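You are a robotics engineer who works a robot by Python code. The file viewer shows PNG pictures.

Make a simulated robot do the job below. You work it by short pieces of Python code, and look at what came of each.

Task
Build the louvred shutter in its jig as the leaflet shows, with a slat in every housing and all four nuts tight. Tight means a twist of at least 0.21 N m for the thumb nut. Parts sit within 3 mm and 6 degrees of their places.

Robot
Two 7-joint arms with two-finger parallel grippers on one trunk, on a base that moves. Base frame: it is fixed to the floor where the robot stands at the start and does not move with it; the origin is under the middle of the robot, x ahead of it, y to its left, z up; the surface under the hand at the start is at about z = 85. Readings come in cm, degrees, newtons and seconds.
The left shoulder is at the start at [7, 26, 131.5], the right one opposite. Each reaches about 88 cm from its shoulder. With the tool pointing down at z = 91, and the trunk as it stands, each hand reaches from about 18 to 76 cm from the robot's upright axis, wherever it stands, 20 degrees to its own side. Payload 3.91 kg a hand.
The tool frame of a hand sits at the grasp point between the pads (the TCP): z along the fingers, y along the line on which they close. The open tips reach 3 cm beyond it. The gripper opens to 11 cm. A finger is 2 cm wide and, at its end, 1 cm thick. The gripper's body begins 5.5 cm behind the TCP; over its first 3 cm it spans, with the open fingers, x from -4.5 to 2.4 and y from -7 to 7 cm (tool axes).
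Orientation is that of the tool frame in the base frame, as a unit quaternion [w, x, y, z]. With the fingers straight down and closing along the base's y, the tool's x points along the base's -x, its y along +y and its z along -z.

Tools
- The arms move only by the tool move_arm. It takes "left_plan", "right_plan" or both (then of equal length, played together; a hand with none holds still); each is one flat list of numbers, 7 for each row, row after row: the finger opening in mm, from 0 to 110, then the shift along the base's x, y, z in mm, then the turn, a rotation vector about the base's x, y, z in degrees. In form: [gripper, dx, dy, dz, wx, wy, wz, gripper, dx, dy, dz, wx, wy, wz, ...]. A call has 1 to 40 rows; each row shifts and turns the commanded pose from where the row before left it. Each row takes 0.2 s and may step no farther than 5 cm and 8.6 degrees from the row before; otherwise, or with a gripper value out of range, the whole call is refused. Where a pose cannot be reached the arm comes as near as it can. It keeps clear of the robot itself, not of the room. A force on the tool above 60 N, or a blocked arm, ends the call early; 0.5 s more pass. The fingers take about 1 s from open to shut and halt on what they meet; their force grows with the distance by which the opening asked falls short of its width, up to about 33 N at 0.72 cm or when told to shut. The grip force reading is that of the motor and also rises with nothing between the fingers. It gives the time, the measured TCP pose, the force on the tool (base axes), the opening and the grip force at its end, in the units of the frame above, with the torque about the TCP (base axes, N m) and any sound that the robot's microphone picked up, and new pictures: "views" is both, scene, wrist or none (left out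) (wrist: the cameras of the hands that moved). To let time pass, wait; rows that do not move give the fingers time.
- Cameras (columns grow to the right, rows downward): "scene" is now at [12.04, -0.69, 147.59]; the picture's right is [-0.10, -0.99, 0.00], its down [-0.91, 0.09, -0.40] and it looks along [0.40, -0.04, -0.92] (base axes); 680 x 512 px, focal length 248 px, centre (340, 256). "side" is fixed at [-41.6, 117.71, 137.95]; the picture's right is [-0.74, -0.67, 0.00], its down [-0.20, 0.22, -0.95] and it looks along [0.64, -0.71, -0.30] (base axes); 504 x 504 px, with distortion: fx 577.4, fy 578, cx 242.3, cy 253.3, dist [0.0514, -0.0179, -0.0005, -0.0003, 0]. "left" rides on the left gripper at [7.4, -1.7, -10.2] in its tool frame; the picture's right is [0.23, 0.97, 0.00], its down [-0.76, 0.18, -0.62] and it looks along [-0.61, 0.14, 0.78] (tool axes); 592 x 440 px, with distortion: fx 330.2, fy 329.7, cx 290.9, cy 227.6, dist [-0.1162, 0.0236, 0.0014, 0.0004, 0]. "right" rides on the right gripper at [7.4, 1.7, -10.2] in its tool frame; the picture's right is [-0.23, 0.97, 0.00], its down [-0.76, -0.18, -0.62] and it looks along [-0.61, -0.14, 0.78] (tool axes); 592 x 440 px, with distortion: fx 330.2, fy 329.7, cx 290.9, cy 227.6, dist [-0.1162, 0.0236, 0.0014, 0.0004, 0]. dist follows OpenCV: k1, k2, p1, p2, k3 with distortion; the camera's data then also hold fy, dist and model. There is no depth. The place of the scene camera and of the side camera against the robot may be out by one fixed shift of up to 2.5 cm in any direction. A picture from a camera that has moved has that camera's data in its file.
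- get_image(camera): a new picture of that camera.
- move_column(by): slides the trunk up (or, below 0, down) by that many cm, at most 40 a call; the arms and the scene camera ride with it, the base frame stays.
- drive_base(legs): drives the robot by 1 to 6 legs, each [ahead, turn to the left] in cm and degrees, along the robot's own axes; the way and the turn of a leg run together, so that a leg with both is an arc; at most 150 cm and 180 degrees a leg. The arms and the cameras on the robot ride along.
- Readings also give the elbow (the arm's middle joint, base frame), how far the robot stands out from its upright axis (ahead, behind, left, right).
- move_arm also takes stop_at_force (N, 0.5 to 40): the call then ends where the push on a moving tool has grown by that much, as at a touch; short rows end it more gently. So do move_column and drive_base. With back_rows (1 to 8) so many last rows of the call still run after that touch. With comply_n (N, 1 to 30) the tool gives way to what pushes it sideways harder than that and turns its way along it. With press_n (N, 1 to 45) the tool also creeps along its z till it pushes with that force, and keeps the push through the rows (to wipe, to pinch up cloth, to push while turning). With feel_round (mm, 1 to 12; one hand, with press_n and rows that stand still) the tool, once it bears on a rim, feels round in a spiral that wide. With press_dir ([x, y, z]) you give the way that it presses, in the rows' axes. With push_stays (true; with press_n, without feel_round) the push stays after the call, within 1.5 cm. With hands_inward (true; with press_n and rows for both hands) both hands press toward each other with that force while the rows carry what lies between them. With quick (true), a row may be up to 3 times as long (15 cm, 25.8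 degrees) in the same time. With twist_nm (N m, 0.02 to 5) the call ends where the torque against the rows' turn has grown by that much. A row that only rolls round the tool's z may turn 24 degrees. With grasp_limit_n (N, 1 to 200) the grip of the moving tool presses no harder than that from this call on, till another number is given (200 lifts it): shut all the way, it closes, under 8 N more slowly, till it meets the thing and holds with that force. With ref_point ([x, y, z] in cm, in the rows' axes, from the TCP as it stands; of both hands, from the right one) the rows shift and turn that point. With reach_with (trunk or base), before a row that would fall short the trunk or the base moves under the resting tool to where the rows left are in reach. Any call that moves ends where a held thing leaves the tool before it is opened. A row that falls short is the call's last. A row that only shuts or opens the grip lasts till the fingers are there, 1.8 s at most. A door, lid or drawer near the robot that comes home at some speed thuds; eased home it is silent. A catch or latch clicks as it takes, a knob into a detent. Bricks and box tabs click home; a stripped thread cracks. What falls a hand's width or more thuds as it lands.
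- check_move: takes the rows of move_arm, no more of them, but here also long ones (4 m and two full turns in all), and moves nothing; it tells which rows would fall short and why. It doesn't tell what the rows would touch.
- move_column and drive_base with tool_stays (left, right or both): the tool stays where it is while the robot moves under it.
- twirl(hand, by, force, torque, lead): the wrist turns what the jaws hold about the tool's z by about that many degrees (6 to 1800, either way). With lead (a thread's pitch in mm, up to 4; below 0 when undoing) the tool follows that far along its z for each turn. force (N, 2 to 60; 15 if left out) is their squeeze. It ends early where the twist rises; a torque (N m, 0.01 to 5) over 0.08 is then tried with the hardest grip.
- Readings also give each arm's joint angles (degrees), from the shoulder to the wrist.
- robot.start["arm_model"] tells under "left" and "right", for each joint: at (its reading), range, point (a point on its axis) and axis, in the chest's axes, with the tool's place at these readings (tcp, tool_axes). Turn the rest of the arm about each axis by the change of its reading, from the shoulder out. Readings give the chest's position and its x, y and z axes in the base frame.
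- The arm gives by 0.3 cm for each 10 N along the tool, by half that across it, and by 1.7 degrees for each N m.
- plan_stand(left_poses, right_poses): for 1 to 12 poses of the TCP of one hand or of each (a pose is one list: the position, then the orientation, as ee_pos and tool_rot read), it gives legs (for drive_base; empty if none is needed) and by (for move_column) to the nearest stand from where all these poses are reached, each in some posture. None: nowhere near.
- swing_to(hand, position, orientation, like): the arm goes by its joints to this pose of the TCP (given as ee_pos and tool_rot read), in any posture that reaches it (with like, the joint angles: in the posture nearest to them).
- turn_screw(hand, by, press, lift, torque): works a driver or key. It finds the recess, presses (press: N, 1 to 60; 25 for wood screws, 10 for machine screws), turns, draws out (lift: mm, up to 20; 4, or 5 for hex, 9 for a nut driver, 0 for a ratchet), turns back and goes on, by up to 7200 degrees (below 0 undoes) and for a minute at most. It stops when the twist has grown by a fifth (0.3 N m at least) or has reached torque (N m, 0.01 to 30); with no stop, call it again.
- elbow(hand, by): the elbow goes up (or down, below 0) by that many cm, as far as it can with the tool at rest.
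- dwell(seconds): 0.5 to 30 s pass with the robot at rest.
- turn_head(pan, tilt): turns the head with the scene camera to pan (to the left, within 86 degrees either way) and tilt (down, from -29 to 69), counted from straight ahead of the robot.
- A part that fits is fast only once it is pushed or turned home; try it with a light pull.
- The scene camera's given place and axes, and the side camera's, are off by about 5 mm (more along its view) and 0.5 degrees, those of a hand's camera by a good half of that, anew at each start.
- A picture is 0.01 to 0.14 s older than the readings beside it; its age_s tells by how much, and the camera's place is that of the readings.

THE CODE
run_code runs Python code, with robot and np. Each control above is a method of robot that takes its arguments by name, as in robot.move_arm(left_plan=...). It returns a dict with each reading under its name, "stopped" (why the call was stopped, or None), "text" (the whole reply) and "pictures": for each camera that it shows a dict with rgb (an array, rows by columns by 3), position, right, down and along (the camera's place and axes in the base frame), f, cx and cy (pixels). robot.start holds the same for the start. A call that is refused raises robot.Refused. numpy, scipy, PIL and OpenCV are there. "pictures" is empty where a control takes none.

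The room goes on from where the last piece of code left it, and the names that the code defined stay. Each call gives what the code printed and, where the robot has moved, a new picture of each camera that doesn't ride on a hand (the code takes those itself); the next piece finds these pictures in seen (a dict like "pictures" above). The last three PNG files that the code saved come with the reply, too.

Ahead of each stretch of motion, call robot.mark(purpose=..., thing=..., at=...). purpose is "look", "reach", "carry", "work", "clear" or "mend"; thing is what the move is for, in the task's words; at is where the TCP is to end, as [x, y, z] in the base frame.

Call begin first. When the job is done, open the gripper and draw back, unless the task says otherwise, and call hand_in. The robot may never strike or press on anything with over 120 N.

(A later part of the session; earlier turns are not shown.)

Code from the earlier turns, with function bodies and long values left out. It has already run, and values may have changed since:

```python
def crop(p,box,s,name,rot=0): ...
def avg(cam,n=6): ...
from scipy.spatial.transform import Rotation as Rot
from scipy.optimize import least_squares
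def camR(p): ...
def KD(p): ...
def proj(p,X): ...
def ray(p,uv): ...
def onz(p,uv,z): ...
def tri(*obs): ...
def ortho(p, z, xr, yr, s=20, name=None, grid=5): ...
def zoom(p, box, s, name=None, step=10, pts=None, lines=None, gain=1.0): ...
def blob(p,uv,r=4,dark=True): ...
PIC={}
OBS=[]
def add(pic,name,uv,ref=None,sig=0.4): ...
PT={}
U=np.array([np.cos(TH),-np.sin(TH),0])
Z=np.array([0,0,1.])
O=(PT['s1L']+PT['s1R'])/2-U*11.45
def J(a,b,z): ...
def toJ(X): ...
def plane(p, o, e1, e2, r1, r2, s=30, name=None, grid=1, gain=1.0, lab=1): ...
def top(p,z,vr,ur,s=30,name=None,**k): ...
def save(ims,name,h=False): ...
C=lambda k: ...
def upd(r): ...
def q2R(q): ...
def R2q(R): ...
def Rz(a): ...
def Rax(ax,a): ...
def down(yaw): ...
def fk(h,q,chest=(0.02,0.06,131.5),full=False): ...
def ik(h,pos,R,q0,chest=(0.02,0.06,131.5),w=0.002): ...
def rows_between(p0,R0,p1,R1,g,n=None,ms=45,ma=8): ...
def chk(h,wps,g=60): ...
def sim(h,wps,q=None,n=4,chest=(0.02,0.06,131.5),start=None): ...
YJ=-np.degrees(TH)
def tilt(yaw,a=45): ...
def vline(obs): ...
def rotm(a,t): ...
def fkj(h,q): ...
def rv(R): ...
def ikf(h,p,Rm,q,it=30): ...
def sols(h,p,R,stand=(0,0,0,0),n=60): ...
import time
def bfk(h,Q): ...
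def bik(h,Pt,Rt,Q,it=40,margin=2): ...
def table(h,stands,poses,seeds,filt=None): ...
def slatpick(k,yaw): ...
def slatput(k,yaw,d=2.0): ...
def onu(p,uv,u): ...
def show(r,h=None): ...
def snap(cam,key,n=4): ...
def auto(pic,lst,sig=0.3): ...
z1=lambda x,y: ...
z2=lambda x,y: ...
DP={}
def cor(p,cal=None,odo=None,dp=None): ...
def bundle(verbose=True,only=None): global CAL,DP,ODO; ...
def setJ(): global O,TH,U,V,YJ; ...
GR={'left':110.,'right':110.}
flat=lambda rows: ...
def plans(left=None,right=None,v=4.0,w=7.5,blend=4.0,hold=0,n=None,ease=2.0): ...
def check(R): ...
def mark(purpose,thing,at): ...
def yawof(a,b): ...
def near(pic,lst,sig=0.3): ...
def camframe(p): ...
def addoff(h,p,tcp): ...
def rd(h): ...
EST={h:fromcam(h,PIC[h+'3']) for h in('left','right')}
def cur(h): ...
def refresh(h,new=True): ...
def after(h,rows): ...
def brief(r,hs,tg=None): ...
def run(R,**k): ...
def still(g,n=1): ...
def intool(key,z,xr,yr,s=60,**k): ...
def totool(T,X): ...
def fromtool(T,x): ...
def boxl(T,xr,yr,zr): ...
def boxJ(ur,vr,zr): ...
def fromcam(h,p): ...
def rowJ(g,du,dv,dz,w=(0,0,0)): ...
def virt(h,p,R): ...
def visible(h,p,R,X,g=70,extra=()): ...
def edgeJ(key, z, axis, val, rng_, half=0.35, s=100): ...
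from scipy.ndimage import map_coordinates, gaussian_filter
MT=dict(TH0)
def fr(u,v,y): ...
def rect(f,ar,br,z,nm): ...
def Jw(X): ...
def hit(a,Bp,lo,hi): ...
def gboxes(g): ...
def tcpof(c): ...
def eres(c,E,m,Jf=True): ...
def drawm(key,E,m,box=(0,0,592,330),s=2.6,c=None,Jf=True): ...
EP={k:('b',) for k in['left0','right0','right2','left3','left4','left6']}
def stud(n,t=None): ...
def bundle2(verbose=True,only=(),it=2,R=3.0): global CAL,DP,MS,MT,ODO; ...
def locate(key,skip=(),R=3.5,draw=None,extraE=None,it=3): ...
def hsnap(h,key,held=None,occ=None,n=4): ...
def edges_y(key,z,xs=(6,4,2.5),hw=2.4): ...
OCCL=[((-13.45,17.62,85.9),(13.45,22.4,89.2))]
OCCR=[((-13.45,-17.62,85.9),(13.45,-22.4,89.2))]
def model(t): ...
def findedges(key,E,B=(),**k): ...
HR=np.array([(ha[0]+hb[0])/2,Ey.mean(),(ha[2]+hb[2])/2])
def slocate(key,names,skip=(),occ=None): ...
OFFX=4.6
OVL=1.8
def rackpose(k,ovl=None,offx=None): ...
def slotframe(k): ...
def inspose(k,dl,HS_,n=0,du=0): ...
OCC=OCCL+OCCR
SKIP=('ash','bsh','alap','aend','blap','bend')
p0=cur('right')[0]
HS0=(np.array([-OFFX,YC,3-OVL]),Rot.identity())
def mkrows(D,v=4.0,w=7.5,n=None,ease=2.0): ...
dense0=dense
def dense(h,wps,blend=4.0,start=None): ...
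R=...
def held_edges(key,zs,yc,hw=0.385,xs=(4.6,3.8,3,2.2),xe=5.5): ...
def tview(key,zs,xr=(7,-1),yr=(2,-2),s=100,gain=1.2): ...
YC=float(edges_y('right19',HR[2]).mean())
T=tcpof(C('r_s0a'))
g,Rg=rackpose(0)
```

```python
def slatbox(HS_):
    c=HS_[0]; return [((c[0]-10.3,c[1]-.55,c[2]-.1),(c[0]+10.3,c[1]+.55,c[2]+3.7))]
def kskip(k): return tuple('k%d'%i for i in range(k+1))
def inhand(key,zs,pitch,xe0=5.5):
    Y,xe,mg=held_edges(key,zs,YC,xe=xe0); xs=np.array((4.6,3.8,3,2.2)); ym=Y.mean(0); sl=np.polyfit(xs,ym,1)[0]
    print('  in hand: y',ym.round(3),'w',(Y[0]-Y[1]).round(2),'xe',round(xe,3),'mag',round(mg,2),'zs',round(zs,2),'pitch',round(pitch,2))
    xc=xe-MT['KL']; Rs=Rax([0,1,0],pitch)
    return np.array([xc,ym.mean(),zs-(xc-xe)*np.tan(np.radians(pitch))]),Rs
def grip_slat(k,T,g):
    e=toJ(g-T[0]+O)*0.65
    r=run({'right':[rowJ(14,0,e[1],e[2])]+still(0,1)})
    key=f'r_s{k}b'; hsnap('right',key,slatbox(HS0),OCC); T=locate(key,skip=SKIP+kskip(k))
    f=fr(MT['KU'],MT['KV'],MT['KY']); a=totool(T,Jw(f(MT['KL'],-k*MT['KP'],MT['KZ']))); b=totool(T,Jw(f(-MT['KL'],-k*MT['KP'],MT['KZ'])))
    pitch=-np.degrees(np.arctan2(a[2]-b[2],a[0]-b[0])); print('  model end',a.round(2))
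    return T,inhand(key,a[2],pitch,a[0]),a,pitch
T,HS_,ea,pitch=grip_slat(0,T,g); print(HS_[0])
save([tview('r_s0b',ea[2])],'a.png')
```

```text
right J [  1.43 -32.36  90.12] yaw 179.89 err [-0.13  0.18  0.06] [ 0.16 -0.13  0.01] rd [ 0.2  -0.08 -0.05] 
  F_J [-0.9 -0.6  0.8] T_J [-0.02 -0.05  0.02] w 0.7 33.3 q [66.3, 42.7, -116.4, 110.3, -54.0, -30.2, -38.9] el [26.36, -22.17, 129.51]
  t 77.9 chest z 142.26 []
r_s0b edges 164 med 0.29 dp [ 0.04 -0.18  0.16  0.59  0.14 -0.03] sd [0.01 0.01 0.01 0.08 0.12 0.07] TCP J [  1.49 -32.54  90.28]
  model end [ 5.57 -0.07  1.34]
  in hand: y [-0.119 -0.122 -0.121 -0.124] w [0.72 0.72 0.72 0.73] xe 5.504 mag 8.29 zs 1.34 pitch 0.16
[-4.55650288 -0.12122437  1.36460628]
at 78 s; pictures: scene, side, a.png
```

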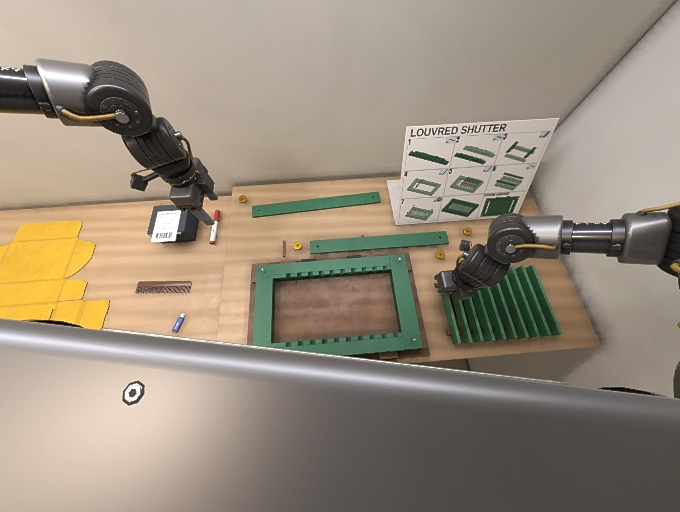

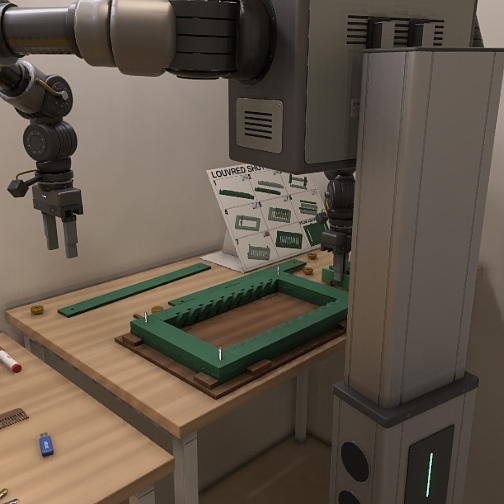

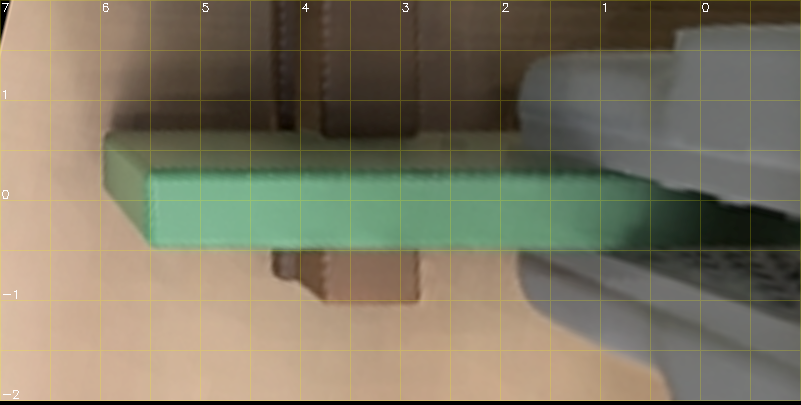

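```python
PSIG=np.array([.09]*3+[.11]*3)
def locate(key,skip=(),R=3.0,draw=None,extraE=None,quiet=False):
    PIC[key]['key']=key; E,B=model(MT); E=E+(extraE or [])
    pts=[o for o in OBS if o[0]==key and o[1] in PT]; best=None
    for st in [(0,0),(.15,0),(-.15,0),(0,.15),(0,-.15),(.15,.15),(.15,-.15),(-.15,.15),(-.15,-.15)]:
        DP[key]=np.array([*st,0,0,0,0.]); s=None
        for rep in range(3):
            m=findedges(key,E,B,skip=skip,thr=3,R=R if rep==0 else 2)
            if len(m['t'])<3: s=None; break
            wt=1/(0.35*np.sqrt(1+np.bincount(m['idx'])[m['idx']]/3))
            A_=np.array([e[1] for e in E])[m['idx']]; B_=np.array([e[2] for e in E])[m['idx']]; X=Jw(A_+(B_-A_)*m['t'][:,None])
            def f(x):
                c=cor(PIC[key],dp={key:x}); return np.concatenate([((proj(c,X)-m['uv'])*m['n']).sum(1)*wt,x/PSIG]+[(proj(c,PT[o[1]])-o[2])/o[3] for o in pts])
            s=least_squares(f,DP[key],loss='cauchy',f_scale=2,x_scale=PSIG,max_nfev=10); DP[key]=s.x
        if s is None: continue
        e=eres(C(key),E,m); score=(np.exp(-.5*(e/.6)**2)*wt**2/8*np.minimum(1,m['mag']/10)).sum()*3-0.5*((s.x/PSIG)**2).sum()
        if best is None or score>best[0]+1e-6: best=(score,s,m,e)
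    if best is None: DP[key]=np.zeros(6); print(key,'no edges'); return tcpof(C(key))
    score,s,m,e=best; DP[key]=s.x; T=tcpof(C(key)); sd=np.sqrt(np.diag(np.linalg.inv(s.jac.T@s.jac)))
    if not quiet: print(key,'edges',len(e),'med',np.median(abs(e)).round(2),'dp',s.x.round(2),'sd',sd.round(2),'TCP J',toJ(T[0]).round(2))
    if draw: save([drawm(key,E,m,s=2.2)],draw)
    return T
t0=time.time(); T=locate('r_s0b',skip=SKIP+kskip(0)); print(time.time()-t0)
def slat_inhand(k,key,T):
    f=fr(MT['KU'],MT['KV'],MT['KY']); a=totool(T,Jw(f(MT['KL'],-k*MT['KP'],MT['KZ']))); b=totool(T,Jw(f(-MT['KL'],-k*MT['KP'],MT['KZ'])))
    pitch=-np.degrees(np.arctan2(a[2]-b[2],a[0]-b[0])); print('  model end',a.round(2))
    return inhand(key,a[2],pitch,a[0]),a,pitch
HS_,ea,pitch=slat_inhand(0,'r_s0b',T)
def carry_slat(k,T,HS_,dl=-1.5):
    EST['right']=T; p0,R0=T; pi,Ri=inspose(k,dl,HS_); c,eu,d,nn=slotframe(k)
    pa=pi-3.2*d; mid=(p0+pa)/2; mid[2]=98.3
    W=[(p0+[0,0,2.4],R0,0,1.4),(p0+[0,0,8],R0,0),(mid,Rax(U,24)*R0,0),(pa,Ri,0),(pi,Ri,0,1.5)]
    return plans(right=W,v=4,blend=[.5,3.5,8,2]),pi,Ri
R,pi,Ri=carry_slat(0,T,HS_); c=check(R)
if 'every row' in c['text']:
    mark('carry','slat 1',inspose(0,4.05,HS_)[0])
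    r=run(R)
    hsnap('right','r_s0c',slatbox(HS_),OCC); T=locate('r_s0c',skip=SKIP+kskip(0),draw='a.png')
    HS2=inhand('r_s0c',ea[2],pitch,ea[0]); save([tview('r_s0c',ea[2])],'b.png')
```

```text
r_s0b edges 188 med 0.16 dp [ 0.02 -0.21 -0.05 -0.18  0.02 -0.03] sd [0.01 0.01 0.01 0.04 0.07 0.05] TCP J [  1.46 -32.57  90.07]
0.896970272064209
  model end [ 5.59 -0.12  1.14]
  in hand: y [-0.082 -0.088 -0.088 -0.089] w [0.7  0.71 0.71 0.71] xe 5.536 mag 8.34 zs 1.14 pitch -0.02
18 rows: every row is in reach
right J [ 4.57  8.78 93.57] yaw 179.94 err [0.05 0.31 0.07] [-0.45 -0.02  0.08] rd [ 0.13 -0.08  0.07] 
  F_J [-0.6  1.1  0. ] T_J [-0.02 -0.   -0.01] w 0.7 33.0 q [50.3, 10.3, -102.0, 96.2, -29.3, -18.4, -40.2] el [33.62, -3.23, 117.87]
  t 81.8 chest z 142.67 []
r_s0c edges 103 med 0.25 dp [ 0.   -0.24 -0.07  0.03 -0.04 -0.06] sd [0.01 0.01 0.02 0.07 0.1  0.05] TCP J [ 4.59  8.54 93.5 ]
  in hand: y [-0.099 -0.101 -0.1   -0.103] w [0.69 0.69 0.71 0.69] xe 5.54 mag 5.3 zs 1.14 pitch -0.02
at 82 s; pictures: scene, side, a.png, b.png
```

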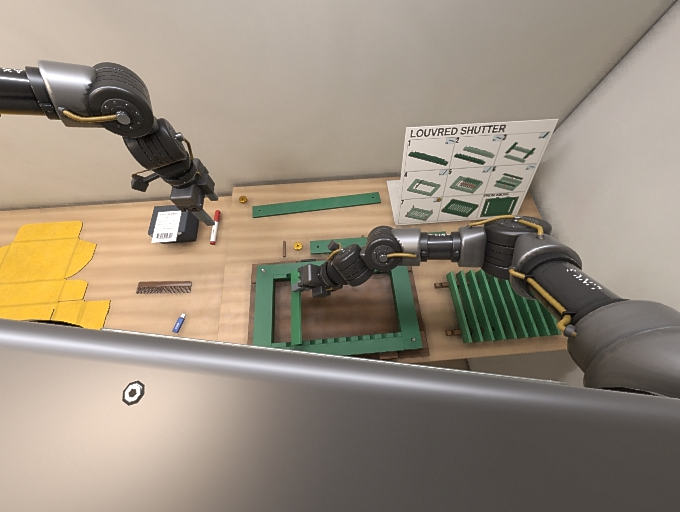

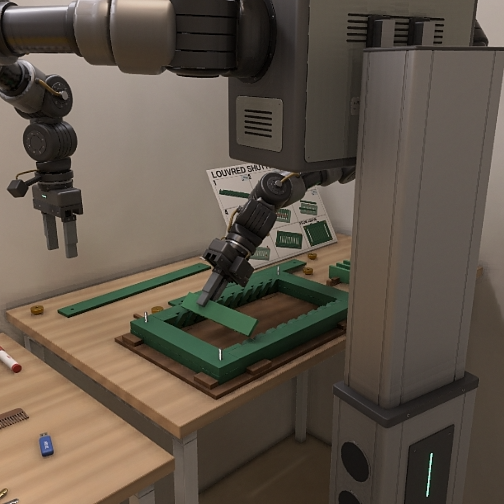

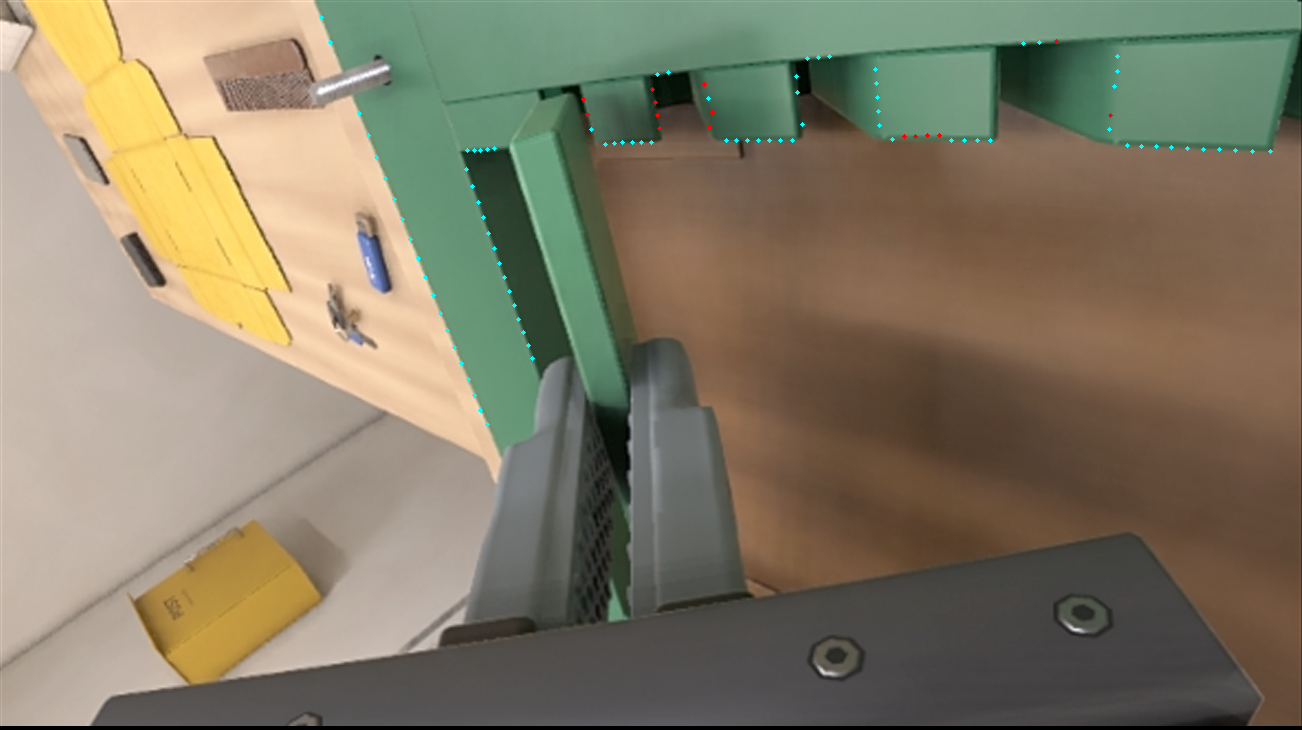

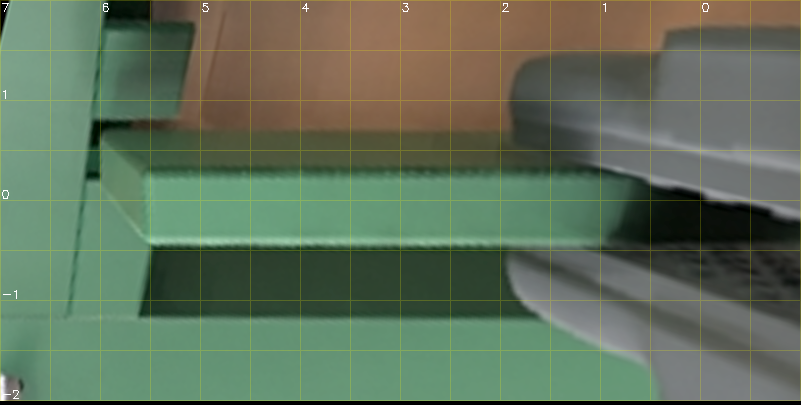

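```python
def slaterr(k,T,HS_):
    c,eu,d,nn=slotframe(k); out=[]
    for s in(1,-1):
        X=fromtool(T,HS_[0]+HS_[1].apply([s*MT['KL'],0,3.5]))-c; out.append([X@eu-s*MT['KL'],X@nn,X@d])
    out=np.array(out); print('  lead edge (u,n,d): far',out[0].round(2),'near',out[1].round(2),'roll',round(np.degrees(np.arcsin(T[1].apply([0,0,1])@nn)),2)); return out
slaterr(0,T,HS2)
c,eu,d,nn=slotframe(0); Tn=(T[0],T[1])
L=boxl(T,(HS2[0][0]-10.08,HS2[0][0]+10.08),(HS2[0][1]-.38,HS2[0][1]+.38),(HS2[0][2],HS2[0][2]+3.5))
E,B=model(MT); LE=[(Jw(a),Jw(b)) for nm,a,b in E if nm.startswith(('ah','ain'))]
snap('side','side_s0',5)
save([zoom(C('r_s0c'),(200,10,330,110),8,None,10,lines=L+LE,gain=1.3),zoom(C('side_s0'),(170,285,290,365),8.6,None,10,lines=L,gain=1.5)],'a.png')
```

```text
lead edge (u,n,d): far [ 0.07  0.03 -1.45] near [ 0.07  0.01 -1.43] roll -0.42
at 82 s; pictures: a.png
```

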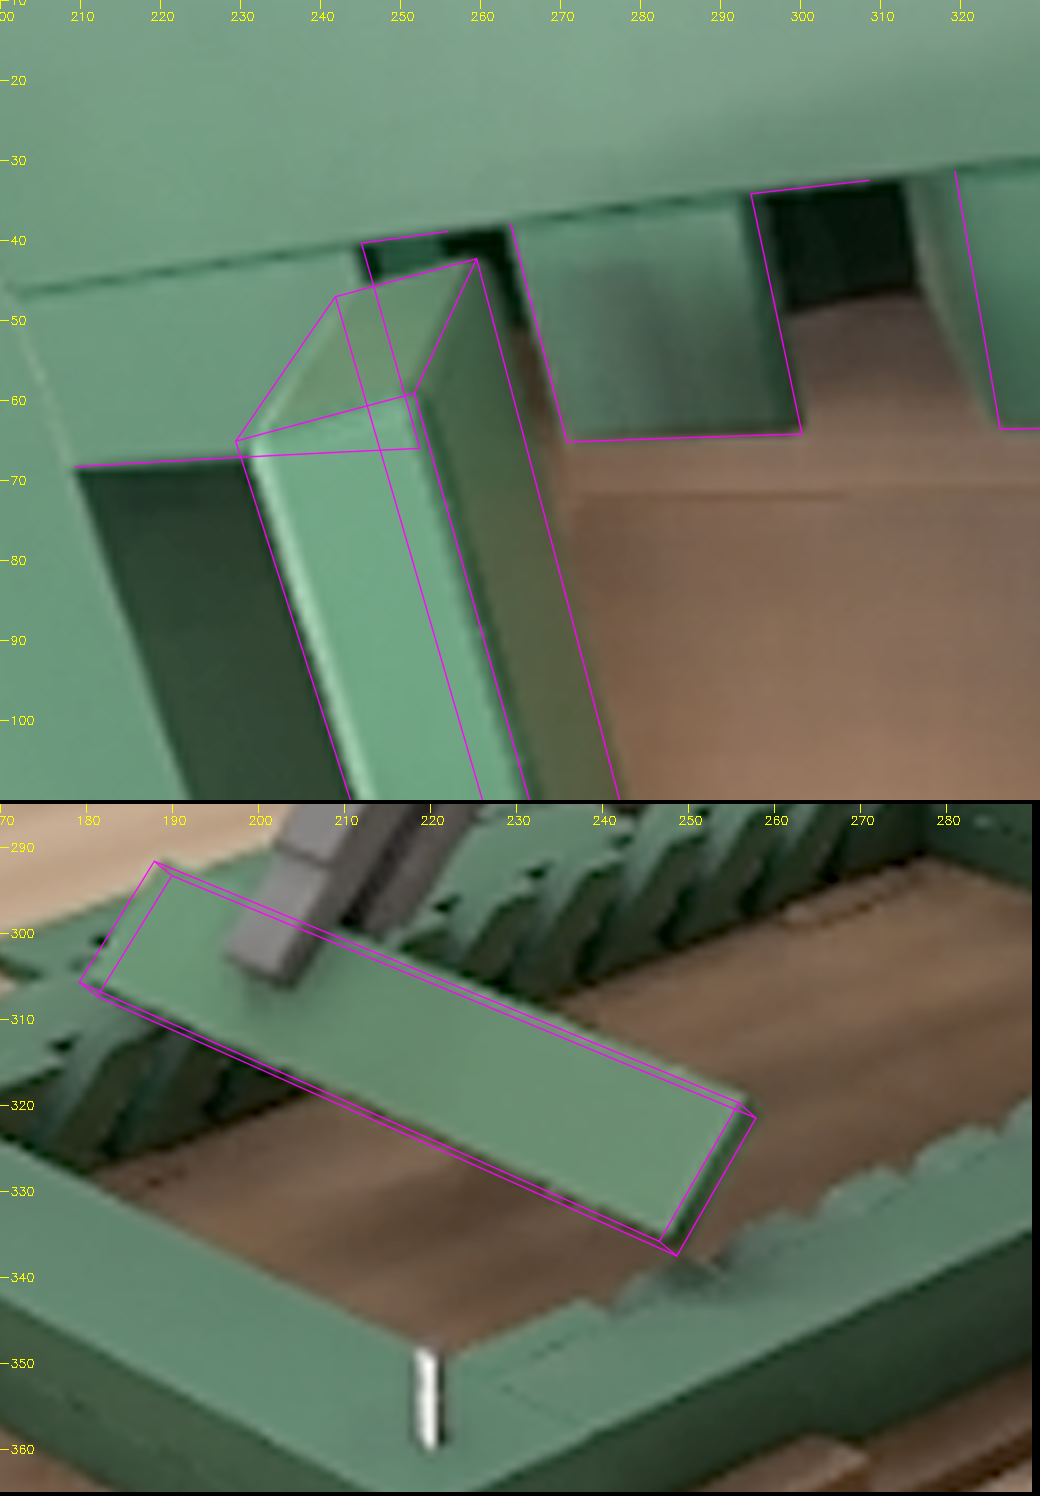

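```python
def rowS(k,g,du,dn,dd,w=(0,0,0)):
    c,eu,d,nn=slotframe(k); return [g,*((du*eu+dn*nn+dd*d)*10),*(w[0]*eu+w[1]*nn+w[2]*d)]
rows=[rowS(0,0,-0.06,-0.09,0.45,(0.25,0,0)),rowS(0,0,0,0,0.35)]+[rowS(0,0,0,0,0.3)]*4+[rowS(0,0,0,0.04,0.45)]+[rowS(0,0,0,0,0.48)]*6+[rowS(0,0,0,0,0.3)]
r=run({'right':rows},stop_at_force=6)
hsnap('right','r_s0d',slatbox(HS_),OCC); T=locate('r_s0d',skip=SKIP+kskip(0),draw='a.png')
HS3=inhand('r_s0d',ea[2],pitch,ea[0]); slaterr(0,T,HS3)
snap('side','side_s0',5); save([zoom(C('side_s0'),(150,290,290,375),8.6,None,10,gain=1.5)],'b.png')
```

```text
right J [ 4.34 12.51 89.73] yaw 179.97 err [-0.18 -0.22  0.18] [0.31 0.03 0.03] rd [ 0.18 -0.13  0.18] 
  F_J [ 0.2 -0.7  0.8] T_J [-0.01  0.05  0.09] w 0.7 33.1 q [46.0, 4.1, -103.3, 85.3, -25.8, -15.9, -44.9] el [32.69, 1.3, 115.7]
  t 85.4 chest z 142.66 ["stopped in row 14 (right hand): the force on the tool changed by as much as was asked; the commanded pose now lies on the row's line, as far along as the tool got"]
r_s0d edges 112 med 0.16 dp [ 0.08  0.   -0.22  0.1   0.01 -0.2 ] sd [0.01 0.02 0.01 0.07 0.09 0.05] TCP J [ 4.41 12.52 89.5 ]
  in hand: y [-0.103 -0.098 -0.098 -0.099] w [0.68 0.7  0.71 0.7 ] xe 5.645 mag 12.81 zs 1.14 pitch -0.02
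  lead edge (u,n,d): far [-0.    0.06  4.19] near [-0.    0.09  4.21] roll 0.21
at 85 s; pictures: scene, side, a.png, b.png
```

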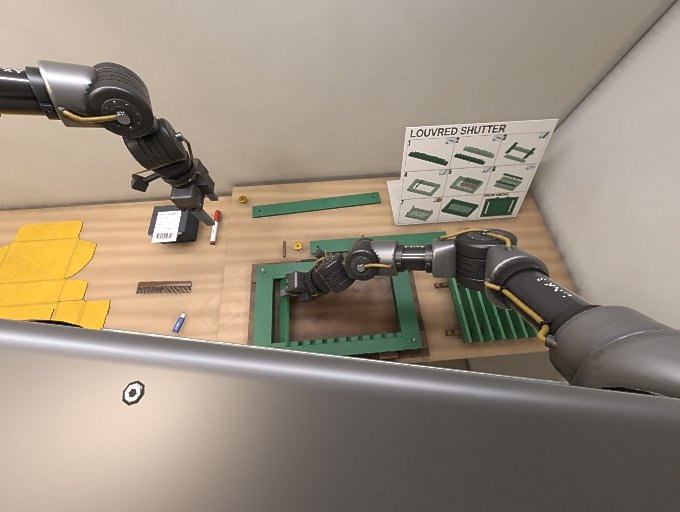

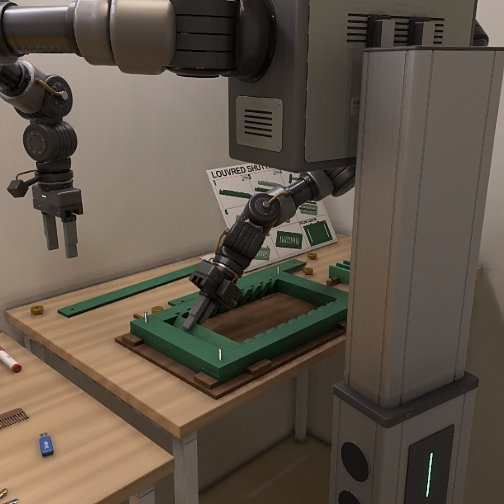

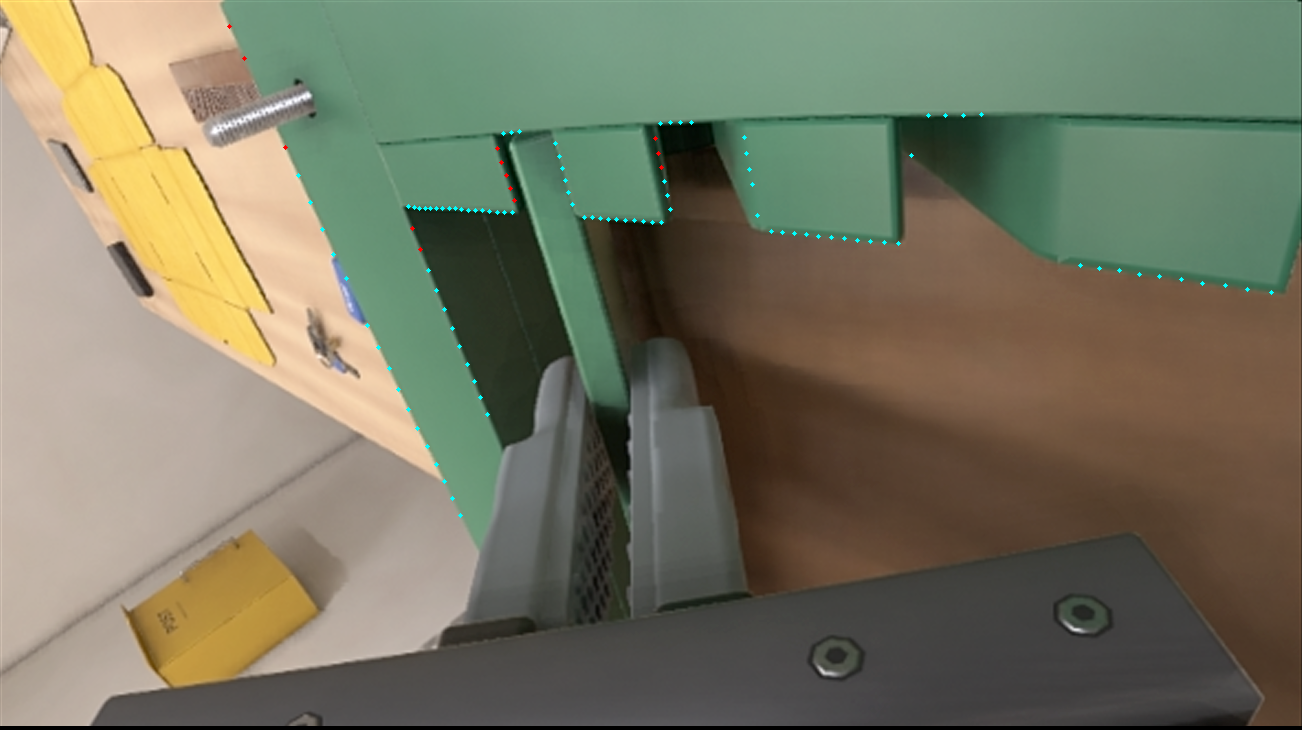

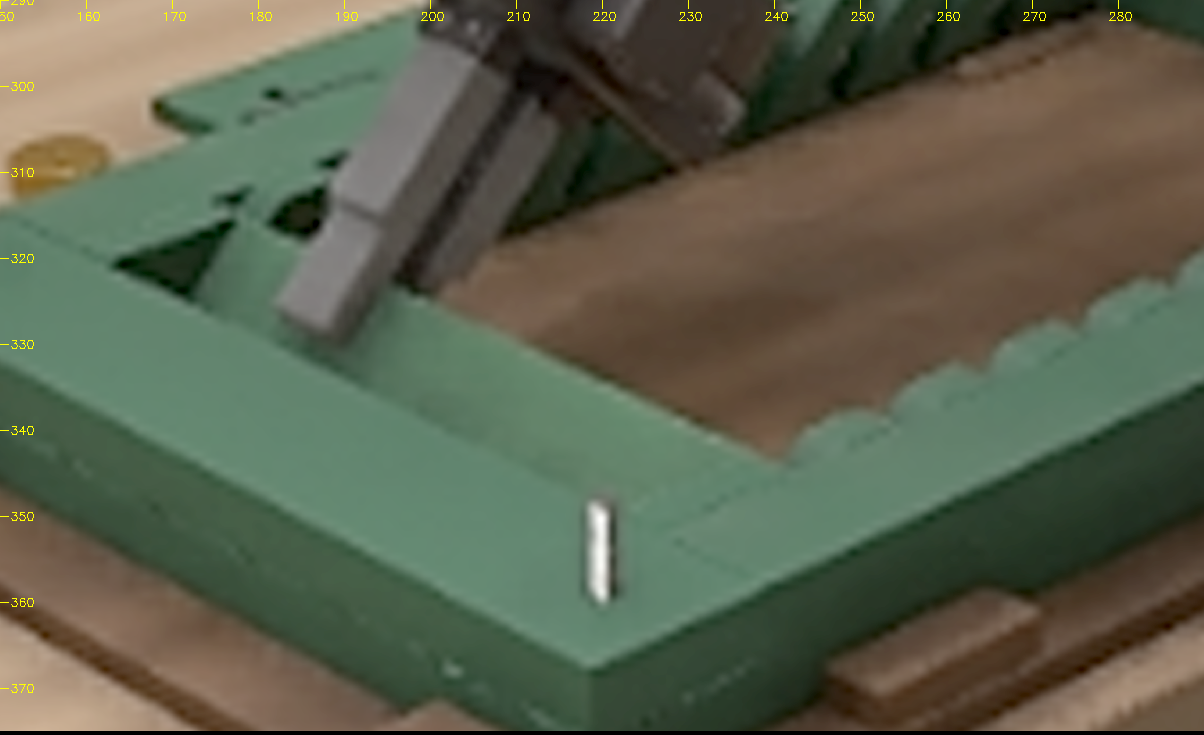

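```python
def fetch_slat(k,Tprev,ovl=None):
    g,Rg=rackpose(k,ovl); EST['right']=Tprev; p0,R0=Tprev; c,eu,d,nn=slotframe(0); GR['right']=14
    a=p0-3.4*d; b=p0-8.5*d; e=g+[0,0,5.8]
    R=plans(right=[(a,R0,14,1.8),(b,Rax(U,-9)*R0,19),(e,Rg,19),(g+[0,0,3],Rg,19,1.6),(g,Rg,19,1.2)],v=4,blend=[1,4,2.6,1])
    R['right']=still(14,1)+R['right']
    c=robot.check_move(right_plan=flat(R['right'])); assert 'every row' in c['text'],c['text']
    n=3
    mark('reach',f'slat {k+1} (after letting go of slat {k})',g)
    r=run(R); assert r['stopped'] is None
    key=f'r_s{k}a'; hsnap('right',key,None,OCC); T=locate(key,skip=SKIP+kskip(k-1))
    e=toJ(T[0]-g+O); print('  grasp error',e.round(2)); assert abs(e[1])<0.4 and abs(e[2])<0.5
    e=-e*0.6
    r=run({'right':[rowJ(14,0,e[1],e[2])]+still(0,1)}); assert 0.55<r['right_gripper_width']<0.9
    key=f'r_s{k}b'; hsnap('right',key,slatbox(HS0),OCC); T=locate(key,skip=SKIP+kskip(k))
    HS_,ea,pitch=slat_inhand(k,key,T)
    return T,HS_,ea,pitch
def bring_slat(k,T,HS_,ea,pitch,draw='a.png'):
    R,pi,Ri=carry_slat(k,T,HS_); c=robot.check_move(right_plan=flat(R['right'])); assert 'every row' in c['text'],c['text']
    mark('carry',f'slat {k+1}',inspose(k,4.1,HS_)[0])
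    r=run(R); assert r['stopped'] is None
    key=f'r_s{k}c'; hsnap('right',key,slatbox(HS_),OCC); T=locate(key,skip=SKIP+kskip(k)+tuple(f'{s}h{w}{i}' for s in'ab' for w in('up','lo','b') for i in range(k)),draw=draw)
    HS2=inhand(key,ea[2],pitch,ea[0]); return T,HS2,slaterr(k,T,HS2)
T,HS_,ea,pitch=fetch_slat(1,T)
T,HS2,er=bring_slat(1,T,HS_,ea,pitch)
```

```text
right J [  1.5  -35.79  90.4 ] yaw 179.82 err [-0.09 -0.15  0.27] [ 0.11  0.23 -0.14] rd [ 0.22  0.02 -0.07] 
  F_J [-1.1  0.3 -0.9] T_J [ 0.03 -0.02 -0.01] w 1.87 0.1 q [64.4, 47.8, -112.7, 108.0, -53.7, -28.2, -46.4] el [23.87, -24.05, 129.78]
  t 90.3 chest z 142.85 []
r_s1a edges 213 med 0.16 dp [ 0.03 -0.1   0.04 -0.21 -0.07 -0.03] sd [0.01 0.01 0.01 0.03 0.07 0.05] TCP J [  1.54 -35.89  90.44]
  grasp error [-0.05 -0.25  0.31]
right J [  1.6  -35.7   90.14] yaw 179.95 err [ 0.1  -0.06 -0.07] [-0.04 -0.06  0.13] rd [0.22 0.05 0.15] 
  F_J [-0.6  1.5  0.1] T_J [0.04 0.   0.03] w 0.67 33.4 q [64.2, 47.6, -112.6, 107.8, -53.5, -28.2, -46.4] el [23.83, -23.74, 129.53]
  t 91.0 chest z 142.86 []
r_s1b edges 187 med 0.15 dp [-0.03 -0.01  0.1  -0.11 -0.07 -0.09] sd [0.01 0.01 0.01 0.04 0.08 0.06] TCP J [  1.57 -35.71  90.24]
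  model end [ 5.48 -0.16  1.3 ]
  in hand: y [-0.089 -0.092 -0.087 -0.09 ] w [0.7  0.71 0.72 0.71] xe 5.495 mag 7.88 zs 1.3 pitch 0.09
right J [ 4.63  5.33 93.57] yaw 180.29 err [ 0.07  0.18 -0.06] [-0.11 -0.24  0.34] rd [ 0.18 -0.1  -0.04] 
  F_J [ 0.4 -0.1  0.1] T_J [ 0.03  0.02 -0.01] w 0.69 32.9 q [49.5, 15.3, -100.1, 98.7, -30.2, -17.0, -43.0] el [32.15, -6.35, 118.08]
  t 94.9 chest z 142.59 []
r_s1c edges 121 med 0.22 dp [ 0.12 -0.12 -0.06 -0.02 -0.11 -0.23] sd [0.01 0.01 0.02 0.07 0.12 0.05] TCP J [ 4.76  5.22 93.51]
  in hand: y [-0.098 -0.1   -0.099 -0.101] w [0.68 0.69 0.69 0.68] xe 5.499 mag 5.36 zs 1.3 pitch 0.09
  lead edge (u,n,d): far [ 0.22  0.   -1.39] near [ 0.22 -0.12 -1.33] roll -0.1
at 95 s; pictures: scene, side, a.png
```

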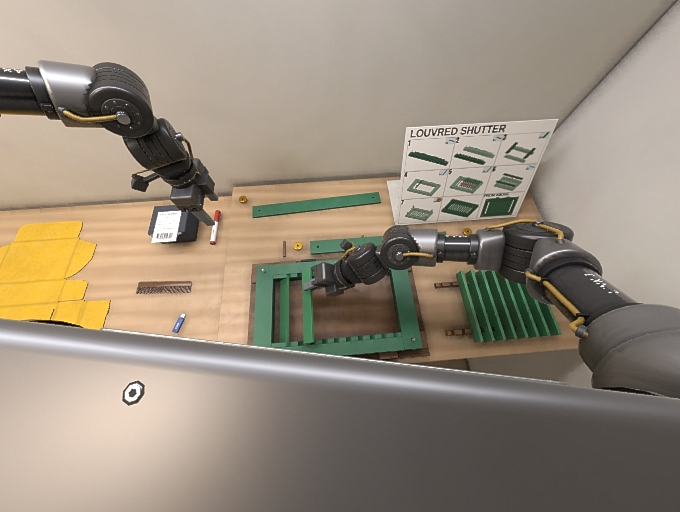

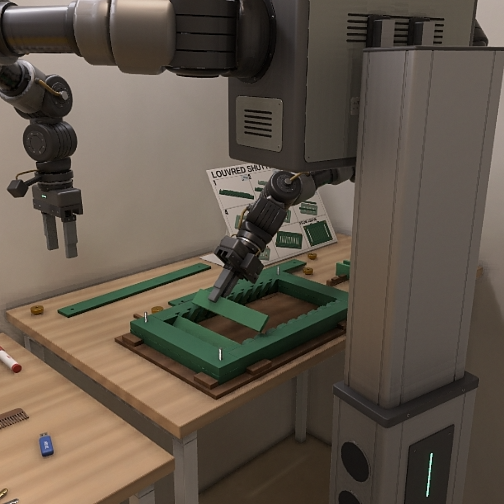

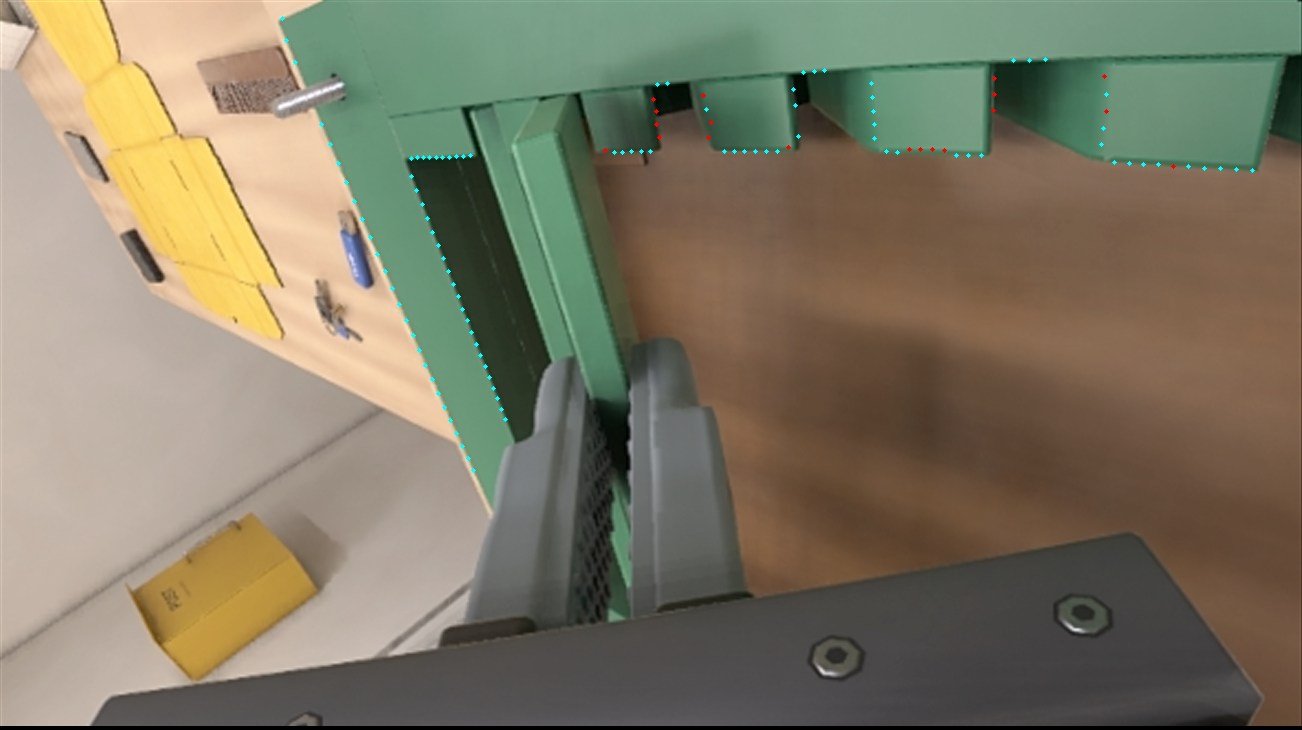

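```python
def skipk(k): return SKIP+kskip(k)+tuple(f'{s}h{w}{i}' for s in'ab' for w in('up','lo','b') for i in range(k))
def insert_slat(k,T,HS2,er,ea,pitch,dend=4.25,draw='a.png'):
    c,eu,d,nn=slotframe(k); xt=-HS2[0][0]
    al=0.6*np.degrees((er[0,1]-er[1,1])/20.1); be=-0.5*np.degrees((er[0,2]-er[1,2])/20.1)
    n_t=er[:,1].mean()+(er[0,1]-er[1,1])/20.1*xt
    du=-0.8*er[:,0].mean()+0.05; dn=-0.75*(n_t+0.06)
    wv=al*d+be*np.cross(eu,d)
    first=rowS(k,0,du,dn,0.4); first[4:7]=list(wv)
    d0=er[:,2].mean()+0.4; rows=[first,rowS(k,0,0,0,0.4)]; d0+=0.4
    while d0<0.6: rows.append(rowS(k,0,0,0,0.33)); d0+=0.33
    n=int(np.ceil((dend-d0)/0.49)); rows+=[rowS(k,0,0,0,(dend-d0)/n)]*n
    r=run({'right':rows},stop_at_force=6)
    key=f'r_s{k}d'; hsnap('right',key,slatbox(HS2),OCC); T=locate(key,skip=skipk(k),draw=draw)
    HS3=inhand(key,ea[2],pitch,ea[0]); e=slaterr(k,T,HS3)
    return T,e,r
T,e,r=insert_slat(1,T,HS2,er,ea,pitch)
snap('side','side_s',5); save([zoom(C('side_s'),(150,280,320,375),8,None,10,gain=1.5)],'b.png')
```

```text
right J [ 4.42  9.09 89.82] yaw 180.08 err [-0.1  -0.19  0.23] [ 0.03  0.24 -0.12] rd [0.22 0.09 0.1 ] 
  F_J [-0.1  0.5  1.8] T_J [ 0.07  0.01 -0.03] w 0.69 33.4 q [46.0, 8.9, -101.8, 88.6, -27.1, -15.0, -46.3] el [32.09, -2.08, 115.76]
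  t 98.5 chest z 142.58 ["stopped in row 14 (right hand): the force on the tool changed by as much as was asked; the commanded pose now lies on the row's line, as far along as the tool got"]
r_s1d edges 144 med 0.22 dp [ 0.09  0.05 -0.18  0.17 -0.19 -0.21] sd [0.01 0.01 0.02 0.07 0.13 0.04] TCP J [ 4.51  9.15 89.64]
  in hand: y [-0.123 -0.108 -0.104 -0.105] w [0.67 0.7  0.71 0.7 ] xe 5.567 mag 15.74 zs 1.3 pitch 0.09
  lead edge (u,n,d): far [0.01 0.04 4.14] near [0.01 0.06 4.15] roll 0.11
at 98 s; pictures: scene, side, a.png, b.png
```

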